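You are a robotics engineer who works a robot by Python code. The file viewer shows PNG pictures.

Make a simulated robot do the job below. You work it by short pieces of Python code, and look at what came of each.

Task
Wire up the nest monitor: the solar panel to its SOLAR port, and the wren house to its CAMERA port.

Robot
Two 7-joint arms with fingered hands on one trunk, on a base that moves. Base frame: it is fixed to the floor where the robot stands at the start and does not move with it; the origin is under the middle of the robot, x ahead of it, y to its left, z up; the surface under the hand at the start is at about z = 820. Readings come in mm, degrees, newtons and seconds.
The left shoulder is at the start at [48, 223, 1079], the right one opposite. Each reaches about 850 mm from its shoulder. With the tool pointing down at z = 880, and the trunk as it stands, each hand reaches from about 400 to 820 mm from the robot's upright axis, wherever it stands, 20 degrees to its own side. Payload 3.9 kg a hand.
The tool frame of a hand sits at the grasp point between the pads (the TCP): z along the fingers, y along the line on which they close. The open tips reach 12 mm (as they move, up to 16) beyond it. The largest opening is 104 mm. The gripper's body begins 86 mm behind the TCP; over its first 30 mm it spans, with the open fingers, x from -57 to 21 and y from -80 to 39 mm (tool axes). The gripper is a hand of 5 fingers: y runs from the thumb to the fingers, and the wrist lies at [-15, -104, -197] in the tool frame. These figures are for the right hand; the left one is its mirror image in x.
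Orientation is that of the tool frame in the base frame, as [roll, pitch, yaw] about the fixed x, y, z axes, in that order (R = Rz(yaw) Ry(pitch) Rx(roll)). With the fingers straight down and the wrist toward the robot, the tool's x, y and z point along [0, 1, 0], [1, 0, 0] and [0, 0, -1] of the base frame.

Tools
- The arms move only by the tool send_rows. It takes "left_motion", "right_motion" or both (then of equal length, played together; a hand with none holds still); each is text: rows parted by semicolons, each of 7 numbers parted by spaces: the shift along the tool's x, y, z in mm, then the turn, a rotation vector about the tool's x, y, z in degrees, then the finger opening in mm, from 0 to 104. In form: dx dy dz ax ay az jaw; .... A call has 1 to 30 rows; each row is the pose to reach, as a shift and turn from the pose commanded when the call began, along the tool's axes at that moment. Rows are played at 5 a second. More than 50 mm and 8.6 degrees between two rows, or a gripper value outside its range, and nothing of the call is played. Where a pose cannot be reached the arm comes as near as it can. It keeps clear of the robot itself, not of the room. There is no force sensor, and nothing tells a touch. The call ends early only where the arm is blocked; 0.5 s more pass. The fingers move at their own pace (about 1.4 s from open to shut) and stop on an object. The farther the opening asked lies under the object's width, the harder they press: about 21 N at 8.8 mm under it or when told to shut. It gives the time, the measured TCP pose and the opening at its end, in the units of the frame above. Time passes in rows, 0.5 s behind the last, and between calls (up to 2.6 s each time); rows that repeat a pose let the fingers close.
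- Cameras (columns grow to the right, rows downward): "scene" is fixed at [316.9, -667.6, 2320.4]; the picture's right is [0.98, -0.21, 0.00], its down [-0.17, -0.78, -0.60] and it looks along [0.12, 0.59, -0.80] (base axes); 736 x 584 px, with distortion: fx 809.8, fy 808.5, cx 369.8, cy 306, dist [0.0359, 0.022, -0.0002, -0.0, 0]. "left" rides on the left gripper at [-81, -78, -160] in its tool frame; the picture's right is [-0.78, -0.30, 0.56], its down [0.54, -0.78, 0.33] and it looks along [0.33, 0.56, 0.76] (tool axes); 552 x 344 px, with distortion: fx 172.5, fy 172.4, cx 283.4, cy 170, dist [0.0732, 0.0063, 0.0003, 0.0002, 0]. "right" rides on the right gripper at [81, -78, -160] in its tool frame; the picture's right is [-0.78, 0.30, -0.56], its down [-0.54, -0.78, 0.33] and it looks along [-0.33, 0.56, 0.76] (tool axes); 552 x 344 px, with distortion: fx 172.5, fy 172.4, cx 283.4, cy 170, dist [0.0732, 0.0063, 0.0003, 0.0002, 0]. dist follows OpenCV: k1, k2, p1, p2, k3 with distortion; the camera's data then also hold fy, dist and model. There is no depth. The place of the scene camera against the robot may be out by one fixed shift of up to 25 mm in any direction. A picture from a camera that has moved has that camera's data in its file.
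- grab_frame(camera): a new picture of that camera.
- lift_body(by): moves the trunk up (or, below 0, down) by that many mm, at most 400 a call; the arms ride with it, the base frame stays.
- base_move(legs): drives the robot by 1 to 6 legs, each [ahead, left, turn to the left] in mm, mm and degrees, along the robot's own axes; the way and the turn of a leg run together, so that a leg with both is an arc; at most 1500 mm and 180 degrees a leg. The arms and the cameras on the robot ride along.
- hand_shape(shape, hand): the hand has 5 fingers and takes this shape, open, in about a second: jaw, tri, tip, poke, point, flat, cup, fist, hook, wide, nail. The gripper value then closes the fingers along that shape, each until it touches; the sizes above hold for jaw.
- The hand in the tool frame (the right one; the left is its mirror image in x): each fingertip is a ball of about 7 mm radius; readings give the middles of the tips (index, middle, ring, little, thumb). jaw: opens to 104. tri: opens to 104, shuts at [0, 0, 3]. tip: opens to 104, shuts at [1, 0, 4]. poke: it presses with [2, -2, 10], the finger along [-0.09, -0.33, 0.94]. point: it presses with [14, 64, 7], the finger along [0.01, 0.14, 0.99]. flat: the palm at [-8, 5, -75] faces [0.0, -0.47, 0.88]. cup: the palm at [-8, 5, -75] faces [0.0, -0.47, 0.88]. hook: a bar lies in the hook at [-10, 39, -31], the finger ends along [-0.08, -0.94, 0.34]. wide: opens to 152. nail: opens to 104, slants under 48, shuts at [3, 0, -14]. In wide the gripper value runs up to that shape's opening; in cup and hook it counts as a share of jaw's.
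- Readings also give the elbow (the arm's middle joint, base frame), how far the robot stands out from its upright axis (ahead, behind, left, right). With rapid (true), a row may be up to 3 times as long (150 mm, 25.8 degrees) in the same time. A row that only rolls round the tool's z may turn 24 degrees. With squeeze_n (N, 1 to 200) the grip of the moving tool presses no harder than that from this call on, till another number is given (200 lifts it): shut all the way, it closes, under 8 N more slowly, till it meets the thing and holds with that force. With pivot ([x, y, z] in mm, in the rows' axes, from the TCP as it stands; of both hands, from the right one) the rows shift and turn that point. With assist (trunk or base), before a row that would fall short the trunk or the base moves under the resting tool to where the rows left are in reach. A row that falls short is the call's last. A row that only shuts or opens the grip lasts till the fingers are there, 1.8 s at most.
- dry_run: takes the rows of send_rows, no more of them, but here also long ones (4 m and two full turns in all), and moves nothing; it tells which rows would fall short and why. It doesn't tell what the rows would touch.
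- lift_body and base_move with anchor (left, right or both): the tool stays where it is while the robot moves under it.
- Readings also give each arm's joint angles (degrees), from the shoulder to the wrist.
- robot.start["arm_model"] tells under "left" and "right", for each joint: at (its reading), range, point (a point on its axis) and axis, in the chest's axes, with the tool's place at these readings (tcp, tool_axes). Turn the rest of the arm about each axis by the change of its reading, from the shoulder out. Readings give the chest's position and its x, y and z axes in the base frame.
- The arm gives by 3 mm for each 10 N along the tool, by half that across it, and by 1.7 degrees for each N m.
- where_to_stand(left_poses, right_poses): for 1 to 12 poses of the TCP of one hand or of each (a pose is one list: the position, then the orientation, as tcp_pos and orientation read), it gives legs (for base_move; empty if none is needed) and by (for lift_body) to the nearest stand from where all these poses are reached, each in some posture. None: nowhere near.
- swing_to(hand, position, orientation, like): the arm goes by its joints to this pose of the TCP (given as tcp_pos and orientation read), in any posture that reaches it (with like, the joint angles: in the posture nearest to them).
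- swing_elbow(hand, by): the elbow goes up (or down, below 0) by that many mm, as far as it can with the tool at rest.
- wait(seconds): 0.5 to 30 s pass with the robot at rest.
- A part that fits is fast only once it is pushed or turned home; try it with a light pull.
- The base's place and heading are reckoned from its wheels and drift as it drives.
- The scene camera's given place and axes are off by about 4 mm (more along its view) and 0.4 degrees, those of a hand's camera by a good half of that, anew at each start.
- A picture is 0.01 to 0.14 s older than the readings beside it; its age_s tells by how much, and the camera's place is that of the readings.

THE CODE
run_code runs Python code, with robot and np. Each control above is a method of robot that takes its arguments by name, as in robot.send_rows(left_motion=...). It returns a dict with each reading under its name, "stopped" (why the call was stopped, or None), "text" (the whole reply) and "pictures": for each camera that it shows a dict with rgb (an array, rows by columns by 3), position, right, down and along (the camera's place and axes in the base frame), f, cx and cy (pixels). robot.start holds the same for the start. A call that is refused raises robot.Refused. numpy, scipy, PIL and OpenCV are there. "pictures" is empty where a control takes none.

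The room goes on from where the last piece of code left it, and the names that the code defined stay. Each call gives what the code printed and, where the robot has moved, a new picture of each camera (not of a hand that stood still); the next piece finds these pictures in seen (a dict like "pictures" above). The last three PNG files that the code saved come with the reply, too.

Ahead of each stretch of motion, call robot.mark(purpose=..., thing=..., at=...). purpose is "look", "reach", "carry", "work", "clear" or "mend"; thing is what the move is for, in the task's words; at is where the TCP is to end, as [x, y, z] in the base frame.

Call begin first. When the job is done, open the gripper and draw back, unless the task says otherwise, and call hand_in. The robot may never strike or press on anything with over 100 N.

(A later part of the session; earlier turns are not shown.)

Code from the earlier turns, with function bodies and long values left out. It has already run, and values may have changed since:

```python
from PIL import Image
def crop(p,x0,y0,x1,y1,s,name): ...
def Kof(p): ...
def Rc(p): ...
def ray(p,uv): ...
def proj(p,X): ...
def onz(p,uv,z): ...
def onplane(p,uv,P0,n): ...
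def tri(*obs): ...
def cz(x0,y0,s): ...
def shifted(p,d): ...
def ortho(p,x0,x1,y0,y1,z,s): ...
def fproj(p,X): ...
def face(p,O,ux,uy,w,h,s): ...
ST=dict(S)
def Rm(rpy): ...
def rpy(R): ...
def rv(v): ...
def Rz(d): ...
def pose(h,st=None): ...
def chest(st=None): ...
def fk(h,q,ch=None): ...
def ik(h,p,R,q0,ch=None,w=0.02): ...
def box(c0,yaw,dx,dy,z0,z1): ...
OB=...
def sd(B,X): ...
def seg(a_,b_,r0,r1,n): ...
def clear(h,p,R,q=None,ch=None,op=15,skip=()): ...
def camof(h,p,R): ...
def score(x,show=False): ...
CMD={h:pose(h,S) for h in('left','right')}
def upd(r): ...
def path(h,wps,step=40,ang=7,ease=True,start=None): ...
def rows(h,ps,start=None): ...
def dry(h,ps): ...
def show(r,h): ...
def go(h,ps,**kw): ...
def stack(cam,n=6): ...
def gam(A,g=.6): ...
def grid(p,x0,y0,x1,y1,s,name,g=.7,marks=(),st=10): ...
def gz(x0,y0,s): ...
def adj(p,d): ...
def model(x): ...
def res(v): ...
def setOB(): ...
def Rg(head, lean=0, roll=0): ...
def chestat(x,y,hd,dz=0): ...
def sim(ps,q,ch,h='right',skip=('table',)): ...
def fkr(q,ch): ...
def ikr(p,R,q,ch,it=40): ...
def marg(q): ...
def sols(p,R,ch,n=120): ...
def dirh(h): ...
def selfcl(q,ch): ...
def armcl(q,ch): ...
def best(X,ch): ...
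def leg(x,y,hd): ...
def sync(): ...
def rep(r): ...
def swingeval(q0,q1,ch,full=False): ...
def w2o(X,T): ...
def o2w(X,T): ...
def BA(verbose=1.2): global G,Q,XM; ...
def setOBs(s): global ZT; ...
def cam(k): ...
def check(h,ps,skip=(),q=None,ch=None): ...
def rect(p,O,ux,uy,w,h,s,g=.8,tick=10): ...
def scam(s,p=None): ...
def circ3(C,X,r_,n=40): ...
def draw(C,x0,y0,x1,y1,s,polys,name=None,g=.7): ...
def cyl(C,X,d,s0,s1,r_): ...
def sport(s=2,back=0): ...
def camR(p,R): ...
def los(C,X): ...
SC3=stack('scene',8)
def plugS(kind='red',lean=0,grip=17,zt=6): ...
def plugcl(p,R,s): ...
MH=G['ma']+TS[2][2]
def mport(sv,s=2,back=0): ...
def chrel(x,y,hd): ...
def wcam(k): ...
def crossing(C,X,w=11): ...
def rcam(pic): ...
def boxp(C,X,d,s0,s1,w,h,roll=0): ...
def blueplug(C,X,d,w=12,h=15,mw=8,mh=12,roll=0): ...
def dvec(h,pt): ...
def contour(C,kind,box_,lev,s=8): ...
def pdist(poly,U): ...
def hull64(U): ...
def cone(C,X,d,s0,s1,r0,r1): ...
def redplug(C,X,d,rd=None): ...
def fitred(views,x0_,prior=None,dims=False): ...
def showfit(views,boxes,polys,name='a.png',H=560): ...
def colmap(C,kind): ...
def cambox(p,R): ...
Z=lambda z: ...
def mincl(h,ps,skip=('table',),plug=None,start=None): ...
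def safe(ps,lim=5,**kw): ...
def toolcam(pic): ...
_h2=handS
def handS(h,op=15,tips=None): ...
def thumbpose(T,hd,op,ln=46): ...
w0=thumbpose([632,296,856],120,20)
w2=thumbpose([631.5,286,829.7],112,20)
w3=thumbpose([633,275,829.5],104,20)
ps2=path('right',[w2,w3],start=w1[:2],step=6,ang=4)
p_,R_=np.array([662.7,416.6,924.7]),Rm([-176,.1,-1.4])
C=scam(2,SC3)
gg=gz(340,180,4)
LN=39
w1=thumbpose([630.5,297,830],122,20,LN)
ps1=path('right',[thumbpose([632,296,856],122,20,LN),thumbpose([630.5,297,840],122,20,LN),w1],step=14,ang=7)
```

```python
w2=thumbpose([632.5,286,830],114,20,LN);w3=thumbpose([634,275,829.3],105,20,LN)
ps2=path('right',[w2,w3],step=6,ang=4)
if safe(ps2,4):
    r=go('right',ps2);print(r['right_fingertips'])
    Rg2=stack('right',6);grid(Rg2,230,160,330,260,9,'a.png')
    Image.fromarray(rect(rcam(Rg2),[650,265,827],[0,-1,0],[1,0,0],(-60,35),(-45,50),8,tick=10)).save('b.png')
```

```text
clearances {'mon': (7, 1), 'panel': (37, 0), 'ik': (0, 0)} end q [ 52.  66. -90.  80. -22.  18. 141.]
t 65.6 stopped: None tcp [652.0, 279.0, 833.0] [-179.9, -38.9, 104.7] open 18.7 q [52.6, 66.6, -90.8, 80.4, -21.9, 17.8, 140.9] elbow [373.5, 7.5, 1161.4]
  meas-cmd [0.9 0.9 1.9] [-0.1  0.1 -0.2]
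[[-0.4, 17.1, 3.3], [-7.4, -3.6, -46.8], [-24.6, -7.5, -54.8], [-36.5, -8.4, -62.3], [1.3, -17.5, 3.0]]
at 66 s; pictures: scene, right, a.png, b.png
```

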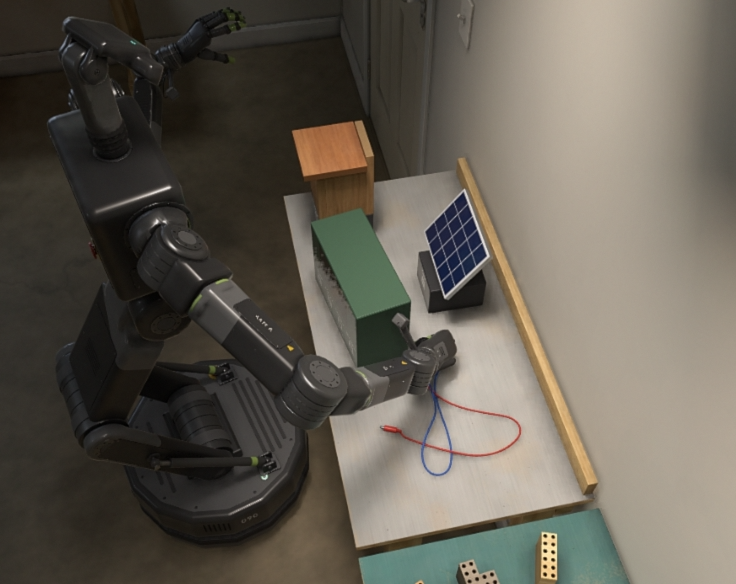

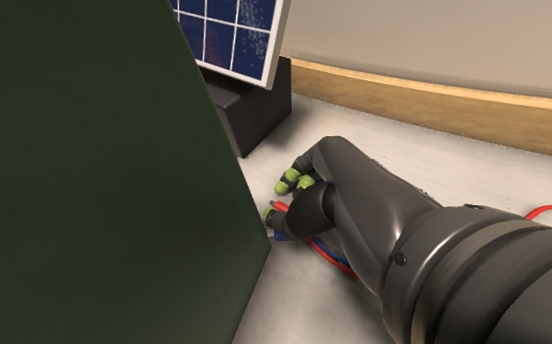

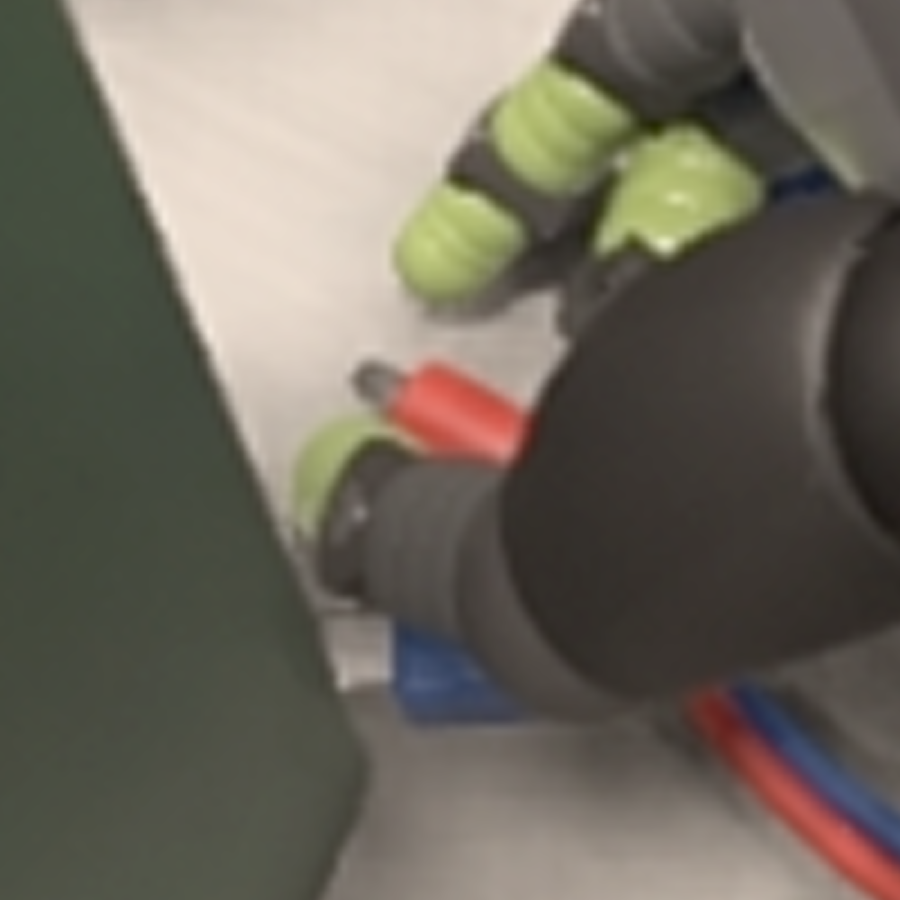

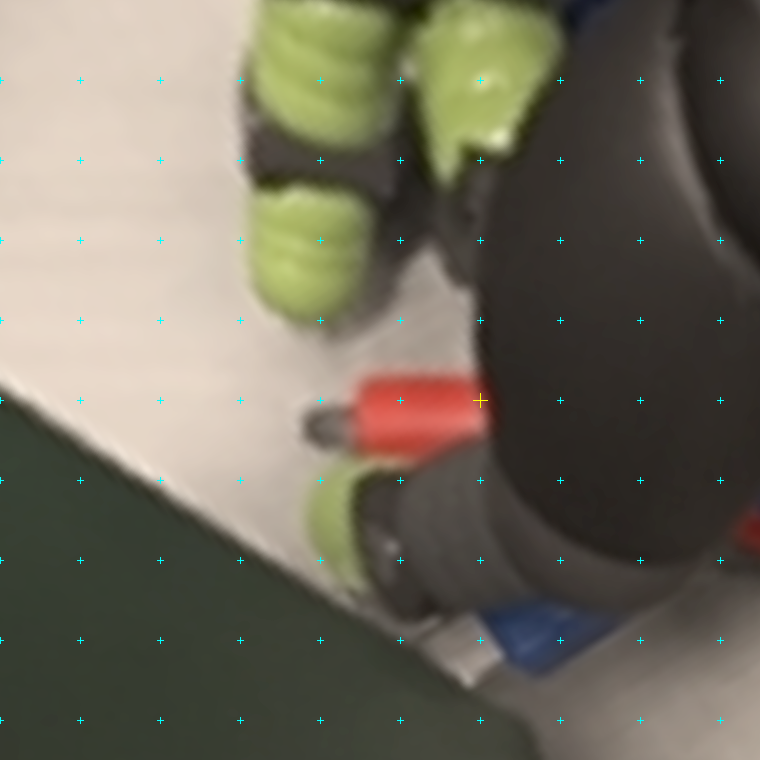

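```python
ps2=path('right',[thumbpose([632,274,829.3],103,21,LN),thumbpose([632,262,829],98,21,LN)],step=5,ang=4)
if safe(ps2,4):
    r=go('right',ps2);print(r['right_fingertips'])
    Rg3=stack('right',6);grid(Rg3,230,160,330,260,9,'a.png')
    Image.fromarray(rect(rcam(Rg3),[650,265,827],[0,-1,0],[1,0,0],(-50,45),(-45,50),8,tick=10)).save('b.png')
    p,R=pose('right');print((p+np.array(ST['right_fingertips'])@R.T)[[0,4]])
```

```text
clearances {'mon': (6, 0), 'ik': (0, 0)} end q [ 49.  69. -89.  84. -19.  11. 141.]
t 67.2 stopped: None tcp [651.9, 263.0, 831.9] [-179.9, -39.1, 98.0] open 20.4 q [50.3, 69.3, -89.7, 84.3, -19.3, 11.0, 141.8] elbow [362.3, 0.7, 1167.1]
  meas-cmd [ 2.1 -0.   1.1] [0.1 0.1 0.1]
[[-0.4, 17.1, 3.3], [-7.4, -3.6, -46.8], [-24.6, -7.5, -54.8], [-36.1, -8.7, -62.8], [1.3, -17.5, 3.0]]
[[668.6 267.2 829.1]
 [634.2 263.4 830.4]]
at 67 s; pictures: scene, right, a.png, b.png
```

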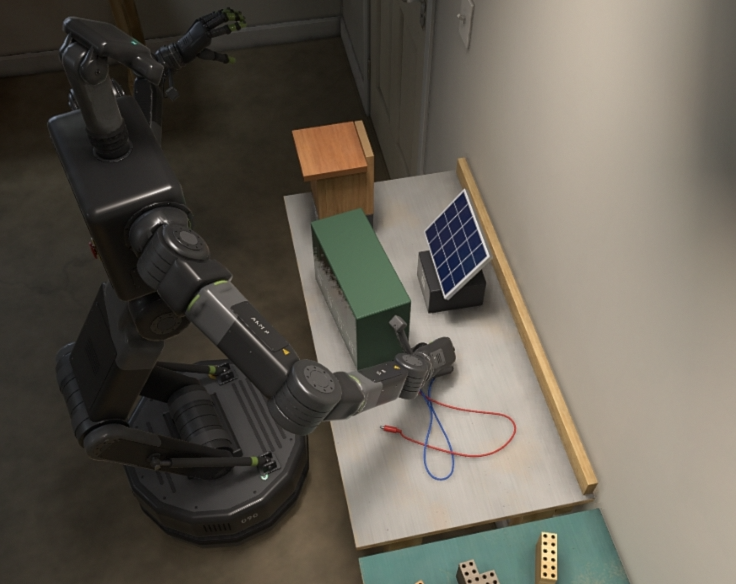

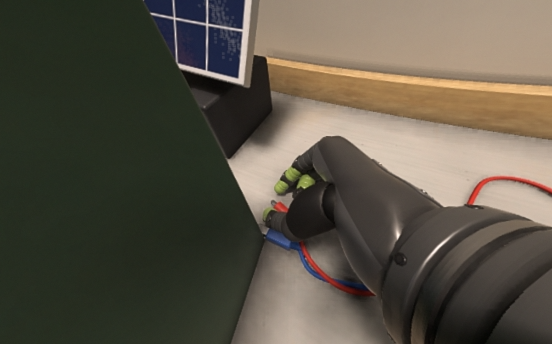

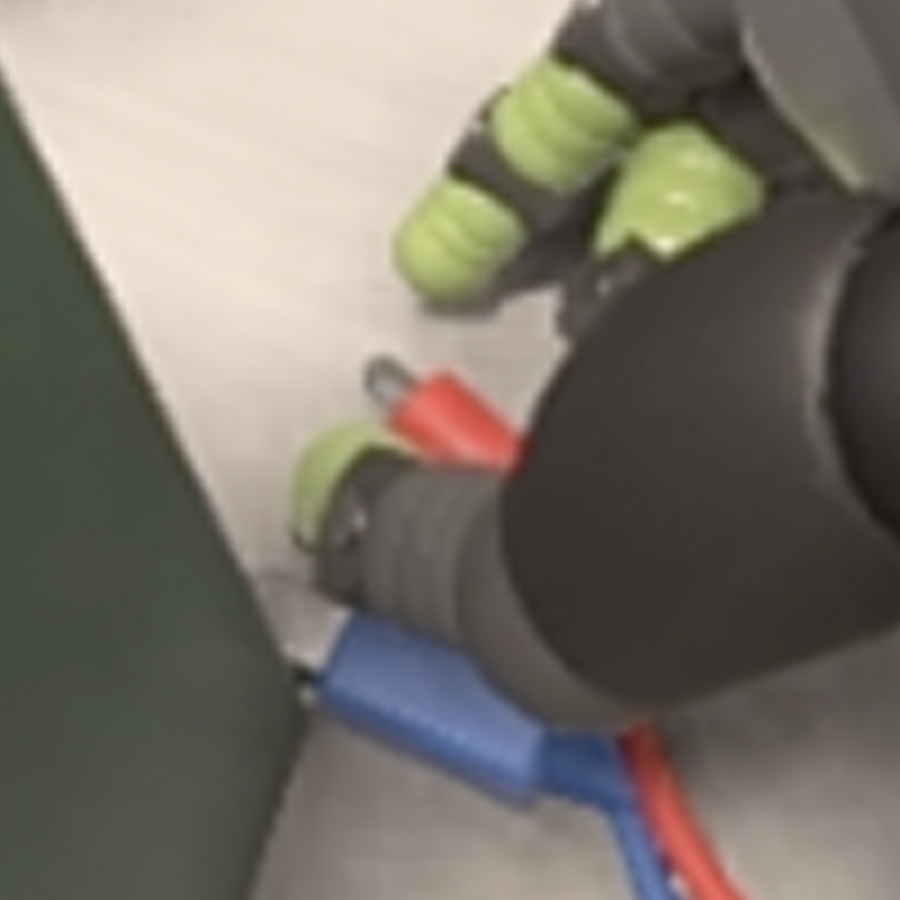

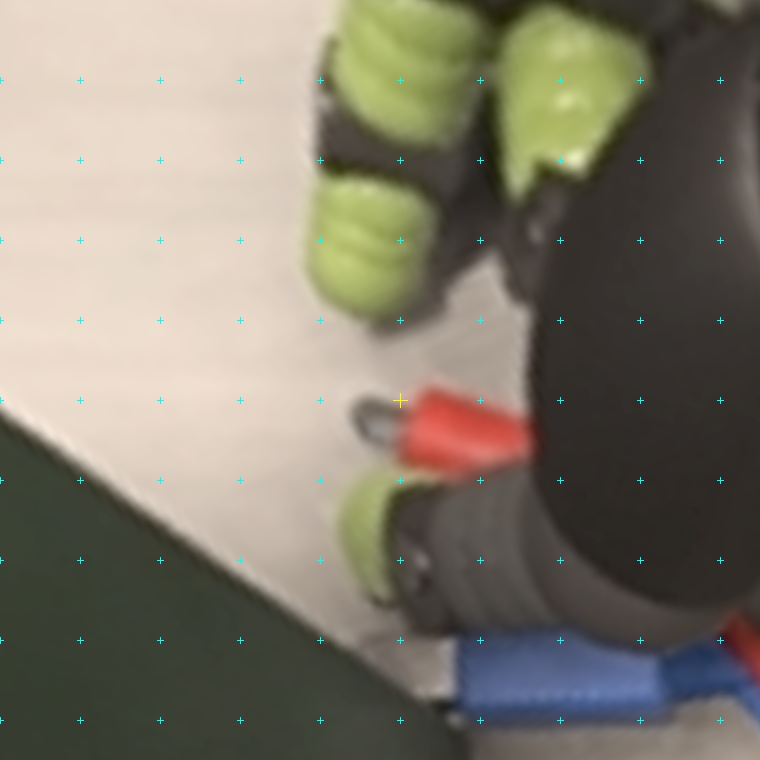

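```python
ps2=path('right',[thumbpose([633.5,263,843],98,22,LN),thumbpose([631,252.5,843],86,24,LN),thumbpose([630.5,252.5,833],85,24,LN),thumbpose([635,252,829.2],85,24,LN)],step=7,ang=5)
if safe(ps2,4):
    r=go('right',ps2);print(r['right_fingertips'])
    Rg4=stack('right',6);grid(Rg4,230,160,330,260,9,'a.png')
    Image.fromarray(rect(rcam(Rg4),[650,265,827],[0,-1,0],[1,0,0],(-35,60),(-45,50),8,tick=10)).save('b.png')
    p,R=pose('right');print((p+np.array(ST['right_fingertips'])@R.T)[[0,4]])
```

```text
clearances {'mon': (8, 0), 'ik': (0, 0)} end q [ 46.  72. -87.  91. -19.  -4. 148.]
t 69.5 stopped: None tcp [654.2, 248.7, 832.4] [-179.8, -39.1, 84.8] open 21.4 q [46.6, 72.0, -87.9, 90.9, -18.2, -3.3, 148.0] elbow [346.5, -10.1, 1172.8]
  meas-cmd [ 0.1 -0.2  1.4] [ 0.1  0.1 -0.1]
[[-0.6, 18.4, 3.9], [-7.4, -3.6, -46.8], [-24.6, -7.5, -54.8], [-36.1, -8.7, -62.8], [0.9, -19.8, 2.5]]
[[672.7 249.1 828.9]
 [634.7 252.7 831.1]]
at 70 s; pictures: scene, right, a.png, b.png
```

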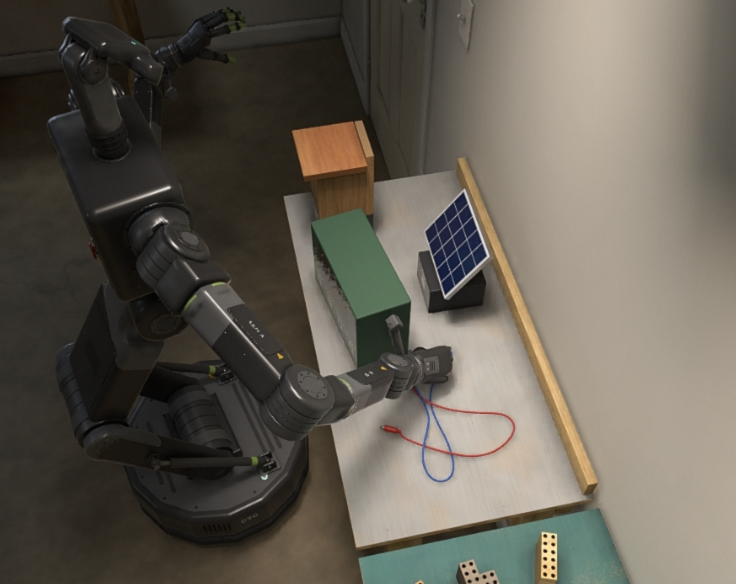

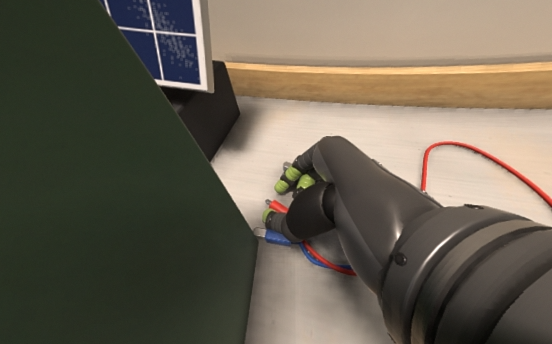

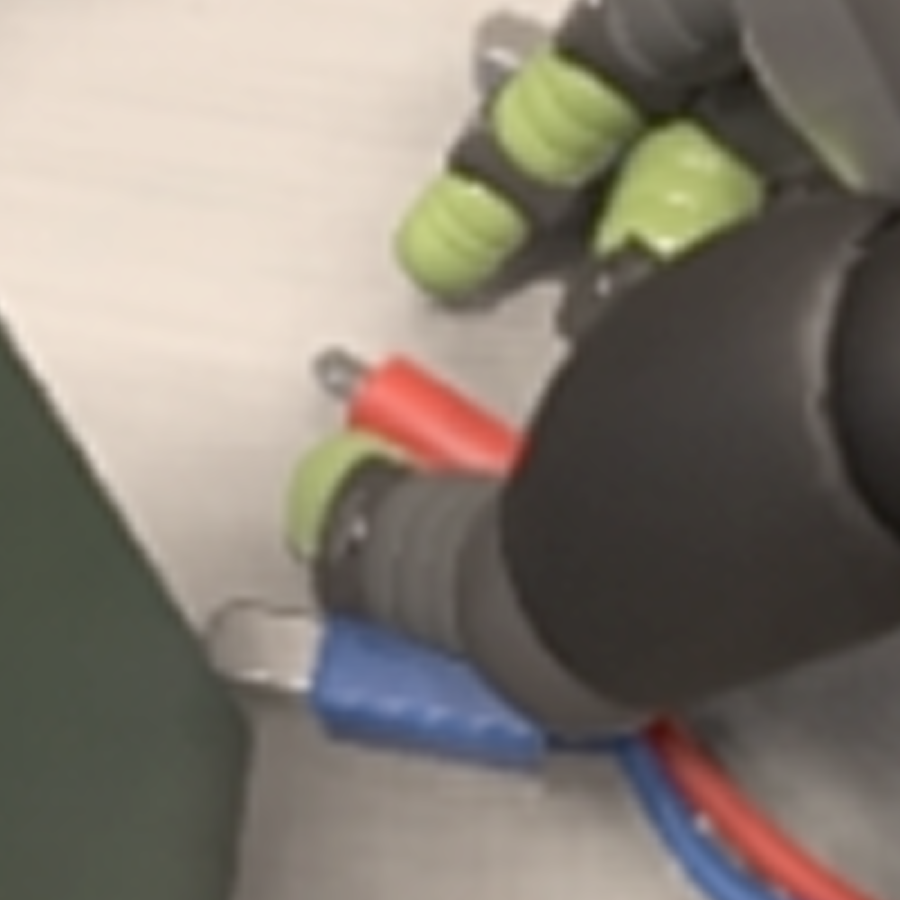

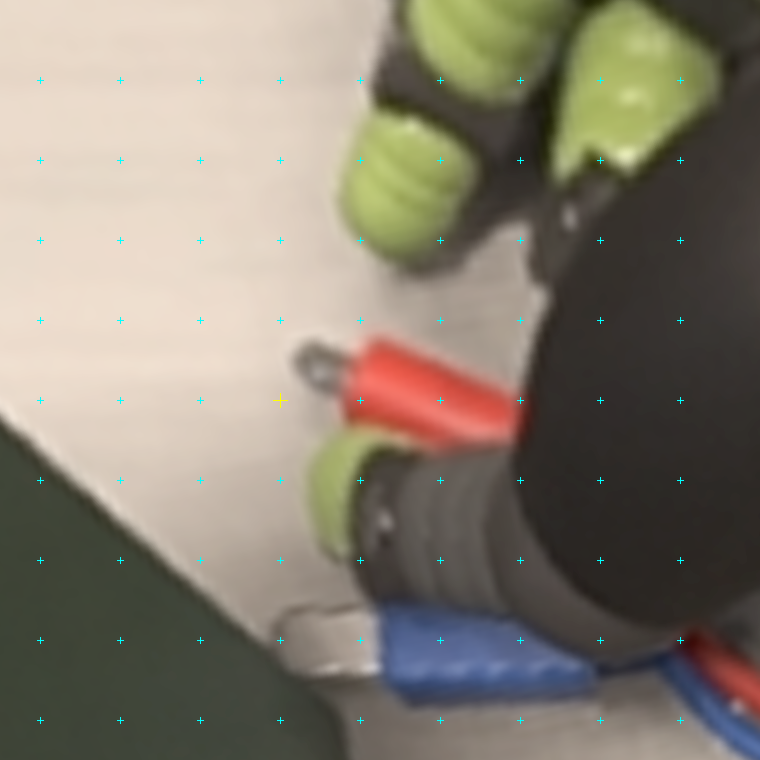

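```python
ps2=path('right',[thumbpose([636,252.5,847],85,24,LN),thumbpose([634.5,242.5,847],82,26,LN),thumbpose([634.5,242.5,834],82,26,LN),thumbpose([641,242.5,831],82,26,LN),thumbpose([645,242.5,829],82,26,LN)],step=8,ang=5)
if safe(ps2,4):
    r=go('right',ps2);print(r['right_fingertips'])
    Rg5=stack('right',6);grid(Rg5,230,160,330,260,9,'a.png')
    Image.fromarray(rect(rcam(Rg5),[650,265,827],[0,-1,0],[1,0,0],(-25,70),(-45,50),8,tick=10)).save('b.png')
    p,R=pose('right');print((p+np.array(ST['right_fingertips'])@R.T)[[0,4]])
```

```text
clearances {'mon': (14, 0), 'ik': (0, 0)} end q [ 47.  71. -88.  90. -19.  -5. 150.]
t 71.5 stopped: None tcp [664.0, 238.7, 831.8] [-179.9, -39.1, 82.2] open 25.8 q [46.6, 71.7, -87.5, 89.4, -17.3, -4.2, 148.6] elbow [347.0, -10.1, 1166.2]
  meas-cmd [-0.9  0.5  1. ] [0.1 0.1 0.3]
[[0.0, 19.9, 4.5], [-7.4, -3.6, -46.8], [-24.6, -7.5, -54.8], [-36.1, -8.7, -62.8], [0.8, -21.8, 3.3]]
[[684.1 238.8 828.3]
 [642.8 244.3 829.8]]
at 72 s; pictures: scene, right, a.png, b.png
```

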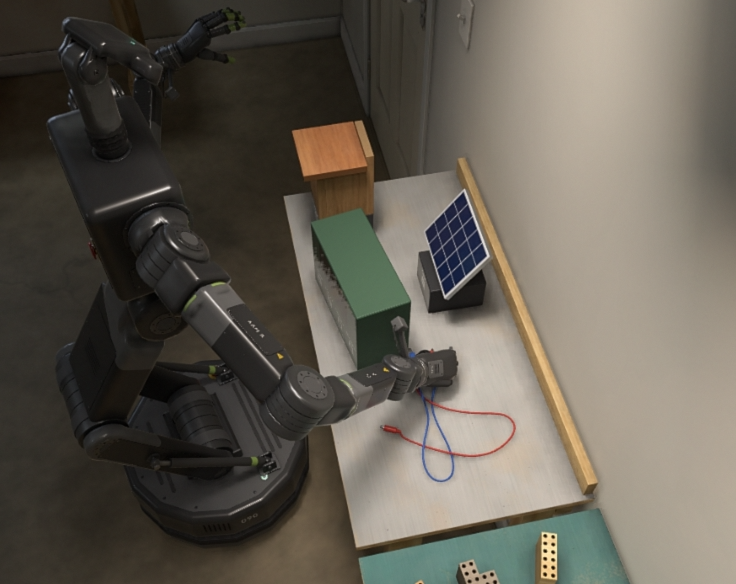

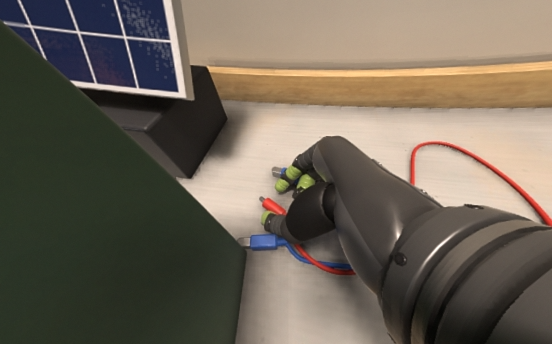

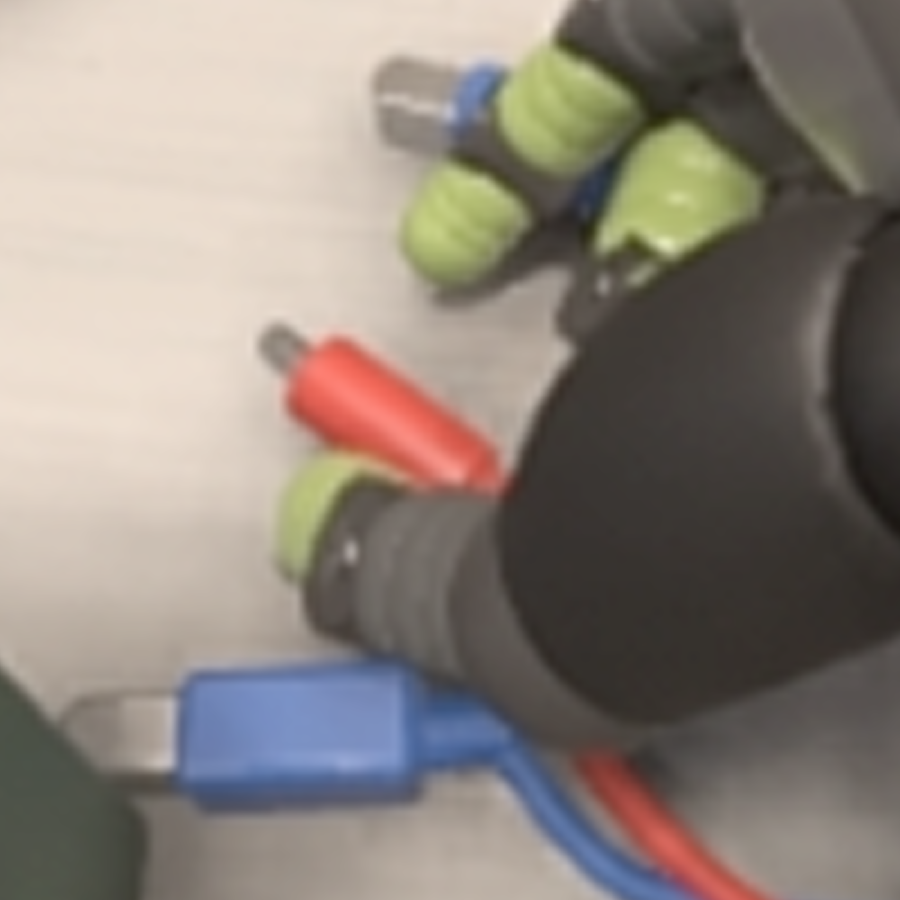

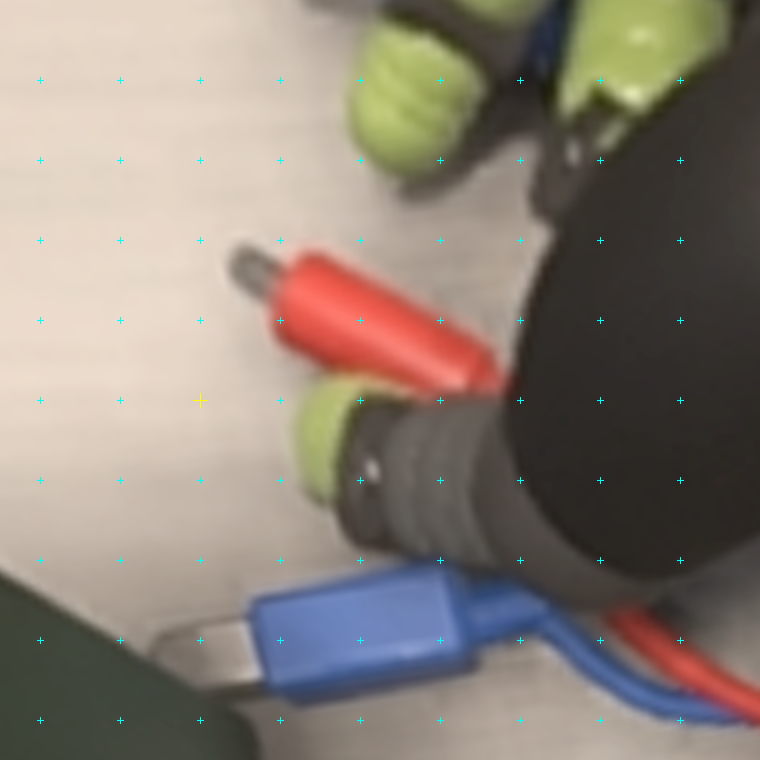

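```python
R=Rg(70,LN);gp=np.array([656.6,241.6,0]);pg=gp-2.6*dirh(70)+0.8*R[:,1]
ps=[((CMD['right'][0]*[1,1,0]+pg)/2+Z(830.8),Rg(76,LN),22),(pg+Z(830.3),R,18),(pg+Z(829.5),R,10),(pg+Z(828.8),R,0),(pg+Z(828.5),R,0),(pg+Z(828.5),R,0)]
if safe(ps,4):
    r=go('right',ps);print(r['right_fingertips'])
    Rh=stack('right',6);grid(Rh,230,160,330,260,9,'a.png')
```

```text
clearances {'mon': (9, 1), 'ik': (0, 0)} end q [ 45.  72. -88.  97. -14. -22. 152.]
t 73.5 stopped: None tcp [657.1, 239.4, 832.6] [179.8, -39.1, 70.0] open 14.2 q [43.6, 72.5, -86.6, 98.0, -13.1, -22.0, 151.1] elbow [341.0, -10.7, 1166.6]
  meas-cmd [0.6 0.5 4.1] [ 0.  -0.2 -0.1]
[[1.0, 9.9, 3.4], [-7.8, -3.9, -51.0], [-24.5, -7.2, -60.0], [-36.9, -7.0, -65.7], [1.8, -9.6, 1.6]]
at 74 s; pictures: scene, right, a.png
```

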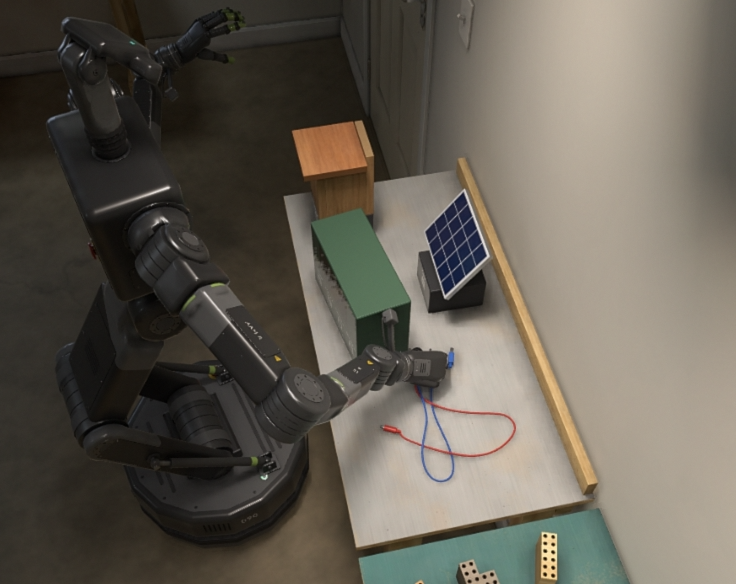

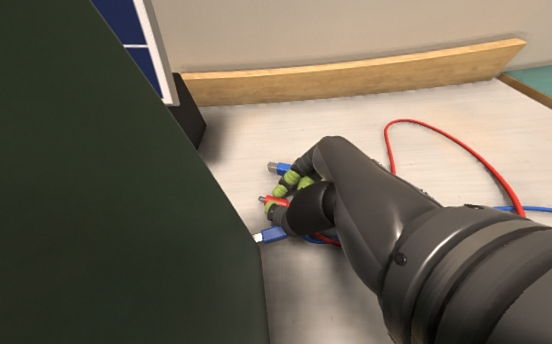

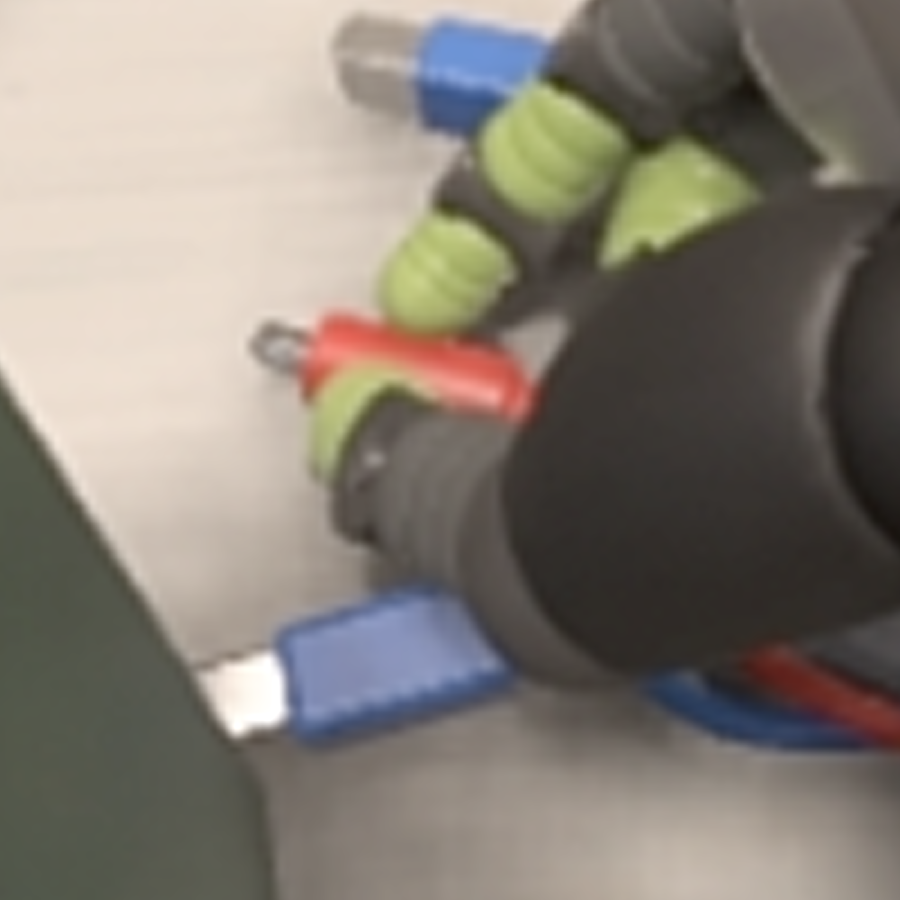

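```python
R=Rg(70,LN,2);pg=CMD['right'][0]*[1,1,0]-1.0*dirh(70)
r=go('right',[(pg+Z(830),R,19),(pg+Z(830),R,19),(pg+Z(829.8),R,19)]);print(r['right_fingertips'])
r=go('right',[(pg+Z(829.8),R,0)],squeeze_n=5);print(r['right_fingertips'])
Rh=stack('right',6);grid(Rh,230,160,330,260,9,'a.png')
p,R=pose('right');print((p+np.array(ST['right_fingertips'])@R.T)[[0,4]])
```

```text
t 74.5 stopped: None tcp [656.2, 238.7, 829.5] [177.8, -38.7, 71.3] open 17.9 q [41.5, 72.4, -85.1, 98.3, -16.8, -23.4, 153.0] elbow [340.3, -12.9, 1165.8]
  meas-cmd [ 0.1  0.8 -0.3] [-0.2  0.4 -0.1]
[[1.2, 12.0, 2.6], [-8.0, -3.6, -51.0], [-24.5, -7.2, -60.0], [-36.9, -7.0, -65.7], [2.7, -13.5, 2.3]]
t 75.3 stopped: None tcp [656.1, 238.4, 831.6] [177.7, -38.9, 71.1] open 5.6 q [41.7, 72.5, -85.1, 98.4, -16.7, -23.3, 152.9] elbow [340.3, -12.9, 1165.8]
  meas-cmd [-0.   0.5  1.8] [-0.   0.2 -0.3]
[[1.3, 11.0, 5.4], [-8.6, -3.9, -46.6], [-25.4, -7.7, -56.4], [-36.2, -8.6, -62.0], [1.9, -12.5, 2.4]]
[[668.  238.7 828.6]
 [645.4 245.5 830.5]]
at 75 s; pictures: scene, right, a.png
```

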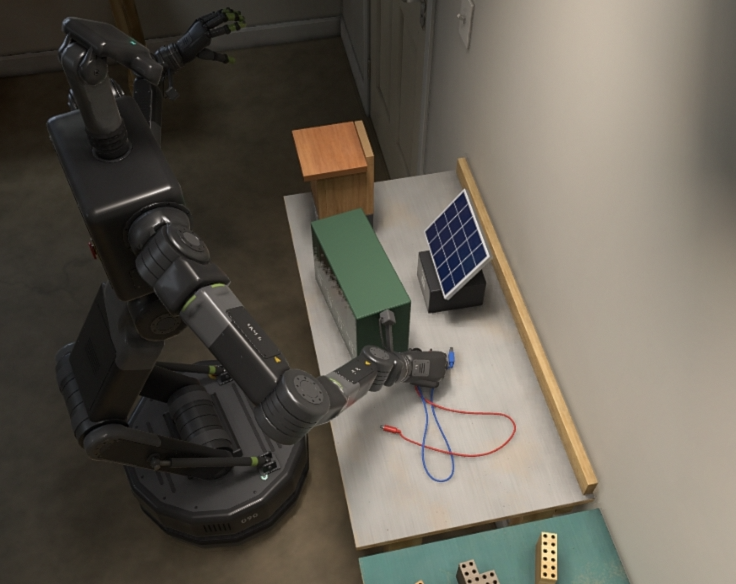

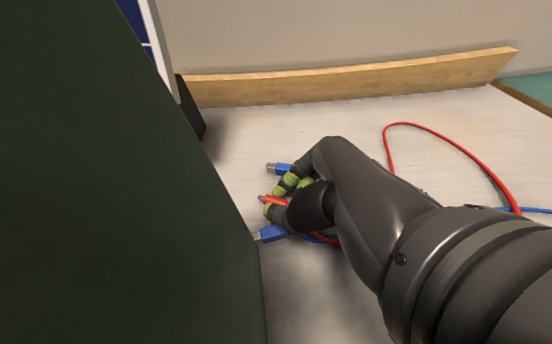

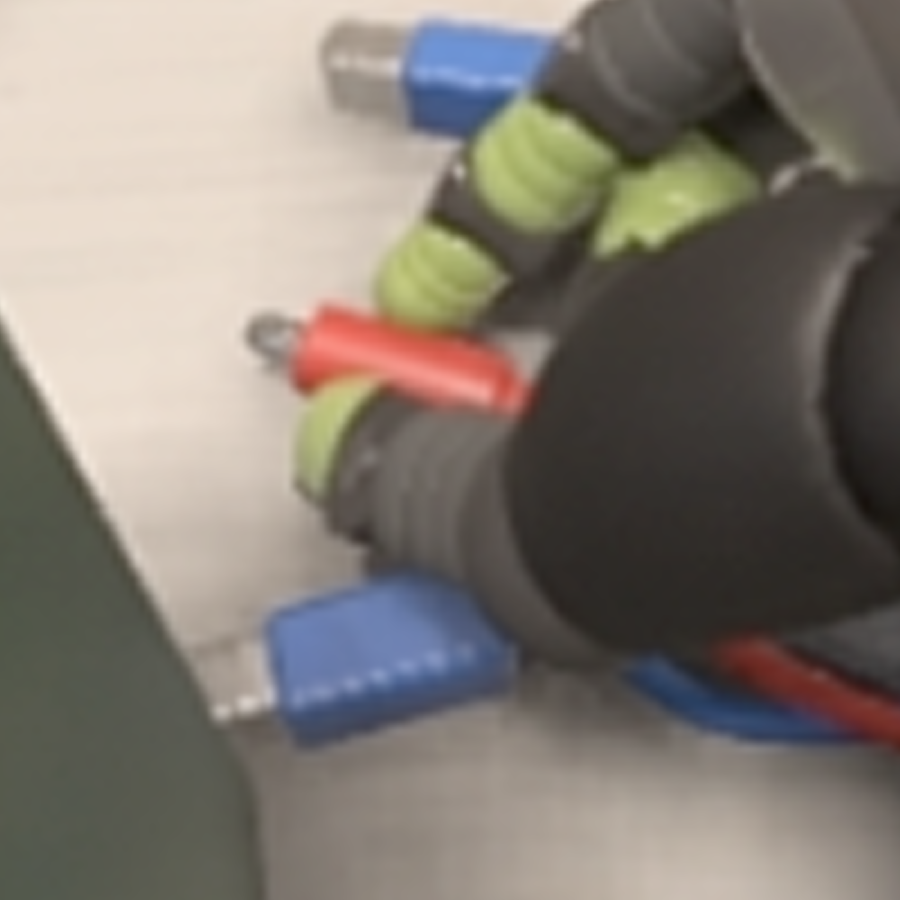

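```python
robot.mark(purpose='carry',thing="red cable plug to the monitor's SOLAR port",at=[440,405,868])
p,R=CMD['right']
r=go('right',[(p+Z(z),R,0) for z in(5,12,20)]);print(r['right_fingertips'])
Ri=stack('right',3)
if r['right_opening']>2:
    r=go('right',[(p+Z(27)+[0,-3,0],R,0),(p+Z(33)+[0,-8,0],R,0),(p+Z(36)+[0,-12,0],R,0)],squeeze_n=18);print(r['right_fingertips'])
Rj=stack('right',6);Image.fromarray(np.hstack([grid(q,245,175,305,230,10,None) for q in(Ri,Rj)])).save('a.png')
```

```text
t 76.4 stopped: None tcp [655.5, 238.2, 849.3] [177.9, -38.8, 71.1] open 3.0 q [44.3, 74.6, -86.1, 101.4, -11.7, -24.0, 148.8] elbow [336.5, -17.1, 1177.7]
  meas-cmd [-0.6  0.3 -0.5] [-0.1  0.4 -0.2]
[[1.6, 11.4, 4.2], [-8.9, -2.6, -54.0], [-25.1, -5.5, -62.3], [-35.9, -5.7, -67.2], [0.1, -10.5, 3.3]]
t 77.4 stopped: None tcp [656.2, 226.4, 866.2] [177.9, -38.8, 71.1] open 5.7 q [45.9, 77.5, -86.2, 102.9, -8.7, -22.4, 146.4] elbow [328.2, -27.3, 1188.0]
  meas-cmd [0.1 0.5 0.4] [-0.1  0.4 -0.2]
[[1.6, 11.4, 4.2], [-9.1, -2.2, -57.6], [-24.8, -5.0, -65.2], [-36.7, -6.2, -69.8], [0.7, -8.9, 2.9]]
at 77 s; pictures: scene, right, a.png
```

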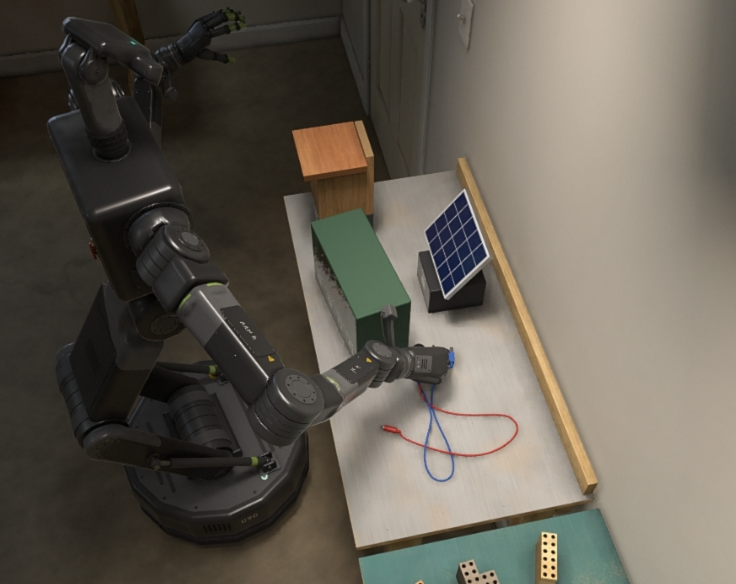

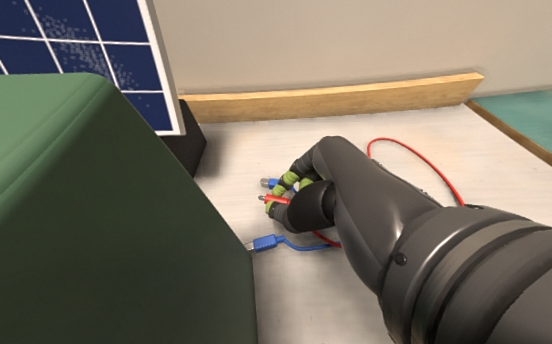

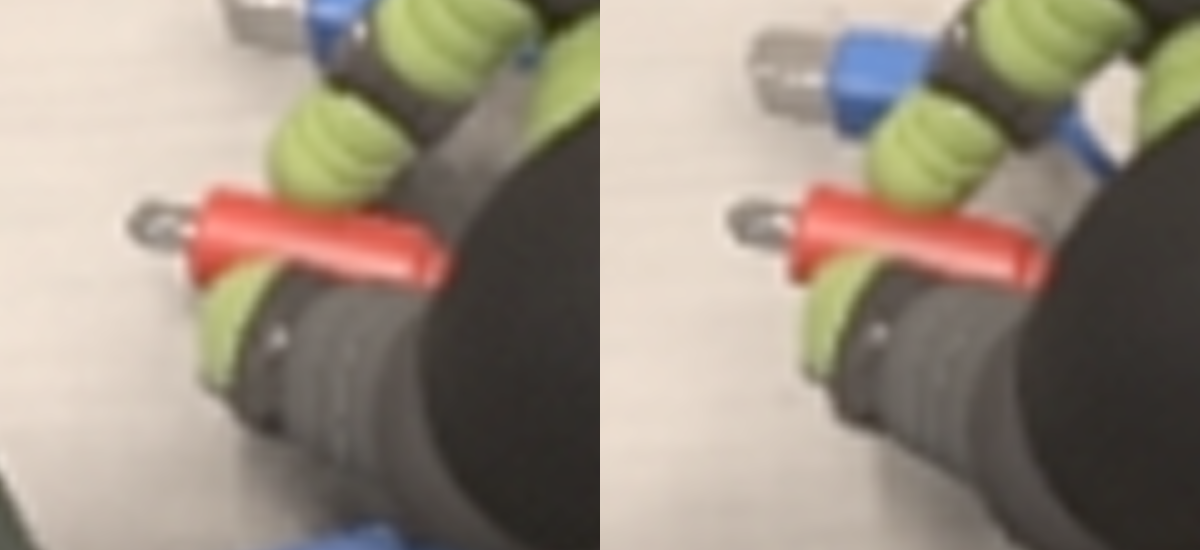

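```python
PLG=plugS('red',39,15,5.5)
def simcarry(stand,roll,W1,verbose=False,back=45):
    q=np.array(ST['right_joint angles']);ch=chest();out=[]
    ps=path('right',W1,step=35,ang=8)
    for p,R,j in ps: q,e=ikr(p,R,q,ch);out.append((p,q,e,selfcl(q,ch)))
    bx,by,bh=ST['robot x, y, heading'];M=Rz(stand[2]-bh);p2=np.array([stand[0],stand[1],0])+M@(p-[bx,by,0]);R2=M@R;c_=chrel(*stand)
    tg=mport(172,2,back)+[0,0,5]
    ps2=path('right',[(tg+[-22,-150,15],Rg(MH+8,39,roll*.7),0),(tg,Rg(MH,39,roll),0),(tg+dirh(MH)*(back-14),Rg(MH,39,roll),0)],start=(p2,R2),step=35,ang=8)
    for p,R,j in ps2: q,e=ikr(p,R,q,c_);out.append((p,q,e,selfcl(q,c_)))
    if verbose:
        for o in out: print(o[0],o[1].round(),round(o[2],1),round(o[3]))
    return p2.round(),round(min(marg(o[1]) for o in out)),round(max(o[2] for o in out),1),round(min(o[3] for o in out)),q.round()
W1=[([630,180,882],Rg(60,39,0),0),([560,160,888],Rg(45,39,-10),0)]
for stand in[(-40,440,15),(-40,500,15),(-40,560,15),(-20,560,0),(-60,480,0),(20,600,0),(-60,400,15),(-80,420,0)]:
    for roll in(0,-20,-40): print(stand,roll,simcarry(stand,roll,W1))
```

```text
(-40, 440, 15) 0 (array([407., 123., 888.]), 1, np.float64(26.8), 101, array([  46.,   22.,  -80.,   97.,    5., -114.,  171.]))
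(-40, 440, 15) -20 (array([407., 123., 888.]), 1, np.float64(0.0), 111, array([  34.,   26.,  -61.,  106.,    4., -105.,  169.]))
(-40, 440, 15) -40 (array([407., 123., 888.]), 1, np.float64(0.0), 117, array([ 23.,  31., -46., 112.,  12., -89., 169.]))
(-40, 500, 15) 0 (array([407., 183., 888.]), 1, np.float64(0.0), 78, array([  21.,   20.,  -48.,  105.,  -24., -111.,  144.]))
(-40, 500, 15) -20 (array([407., 183., 888.]), 1, np.float64(0.0), 117, array([  29.,   36.,  -57.,  112.,    6., -102.,  168.]))
(-40, 500, 15) -40 (array([407., 183., 888.]), 1, np.float64(0.0), 131, array([ 19.,  41., -42., 116.,  16., -84., 168.]))
(-40, 560, 15) 0 (array([407., 243., 888.]), 1, np.float64(0.0), 113, array([  31.,   38.,  -64.,  111.,   -4., -111.,  161.]))
(-40, 560, 15) -20 (array([407., 243., 888.]), 1, np.float64(0.0), 121, array([ 15.,  39., -39., 117.,   2., -97., 157.]))
(-40, 560, 15) -40 (array([407., 243., 888.]), 1, np.float64(52.8), 155, array([ 10.,  48., -33., 118.,  21., -78., 165.]))
(-20, 560, 0) 0 (array([330., 139., 888.]), 5, np.float64(0.0), 122, array([  47.,   27.,  -83.,  103.,    2., -108.,  163.]))
(-20, 560, 0) -20 (array([330., 139., 888.]), 1, np.float64(0.0), 136, array([ 45.,  35., -75., 109.,  14., -92., 169.]))
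(-20, 560, 0) -40 (array([330., 139., 888.]), 1, np.float64(0.0), 155, array([ 39.,  43., -65., 111.,  26., -74., 169.]))
(-60, 480, 0) 0 (array([290.,  59., 888.]), 5, np.float64(0.0), 142, array([  50.,   12.,  -82.,   86.,    3., -106.,  162.]))
(-60, 480, 0) -20 (array([290.,  59., 888.]), 1, np.float64(0.0), 153, array([ 50.,  20., -78.,  95.,  15., -94., 169.]))
(-60, 480, 0) -40 (array([290.,  59., 888.]), 1, np.float64(0.0), 159, array([ 44.,  28., -67.,  99.,  24., -78., 169.]))
(20, 600, 0) 0 (array([370., 179., 888.]), 4, np.float64(0.0), 94, array([  44.,   35.,  -84.,  113.,    0., -109.,  166.]))
(20, 600, 0) -20 (array([370., 179., 888.]), 1, np.float64(0.0), 113, array([ 39.,  44., -73., 118.,  11., -92., 169.]))
(20, 600, 0) -40 (array([370., 179., 888.]), 1, np.float64(0.0), 140, array([ 30.,  52., -60., 119.,  25., -72., 169.]))
(-60, 400, 15) 0 (array([387.,  83., 888.]), 1, np.float64(21.4), 117, array([  50.,   14.,  -81.,   86.,    7., -114.,  171.]))
(-60, 400, 15) -20 (array([387.,  83., 888.]), 1, np.float64(0.0), 128, array([  39.,   20.,  -63.,   97.,    5., -104.,  169.]))
(-60, 400, 15) -40 (array([387.,  83., 888.]), 1, np.float64(0.0), 121, array([ 29.,  25., -49., 104.,  11., -90., 169.]))
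(-80, 420, 0) 0 (array([270.,  -1., 888.]), 6, np.float64(0.0), 141, array([  52.,    0.,  -82.,   72.,    3., -104.,  161.]))
(-80, 420, 0) -20 (array([270.,  -1., 888.]), 1, np.float64(0.0), 156, array([ 52.,  10., -78.,  83.,  15., -93., 169.]))
(-80, 420, 0) -40 (array([270.,  -1., 888.]), 1, np.float64(0.0), 156, array([ 46.,  17., -68.,  89.,  22., -79., 169.]))
at 77 s; pictures: none, as the robot has not moved
```

```python
ps=path('right',[([648,200,880],Rg(64,39,0),0),([622,178,885],Rg(54,39,-5),0)],step=22,ang=6)
if safe(ps,8,plug=PLG):
    r=go('right',ps);print(r['right_fingertips'])
    Rk=stack('right',6);SC7=stack('scene',6)
    grid(SC7,360,320,540,500,6,'b.png');Image.fromarray(np.hstack([grid(q,245,175,305,230,10,None) for q in(Rj,Rk)])).save('a.png')
```

```text
clearances {'mon': (31, 0), 'ik': (0, 0)} end q [ 46.  86. -87. 113.   1. -33. 152.]
t 78.8 stopped: None tcp [621.4, 177.5, 885.2] [-173.8, -38.9, 50.1] open 5.6 q [44.3, 86.4, -85.8, 112.9, 1.0, -32.5, 151.9] elbow [297.8, -44.8, 1223.6]
  meas-cmd [-0.6 -0.5  0.2] [-0.1 -0.2 -0. ]
[[0.9, 10.8, 4.2], [-8.8, -2.2, -59.1], [-24.8, -5.0, -65.2], [-36.7, -6.2, -69.8], [2.3, -8.9, 2.7]]
at 79 s; pictures: scene, right, b.png, a.png
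```

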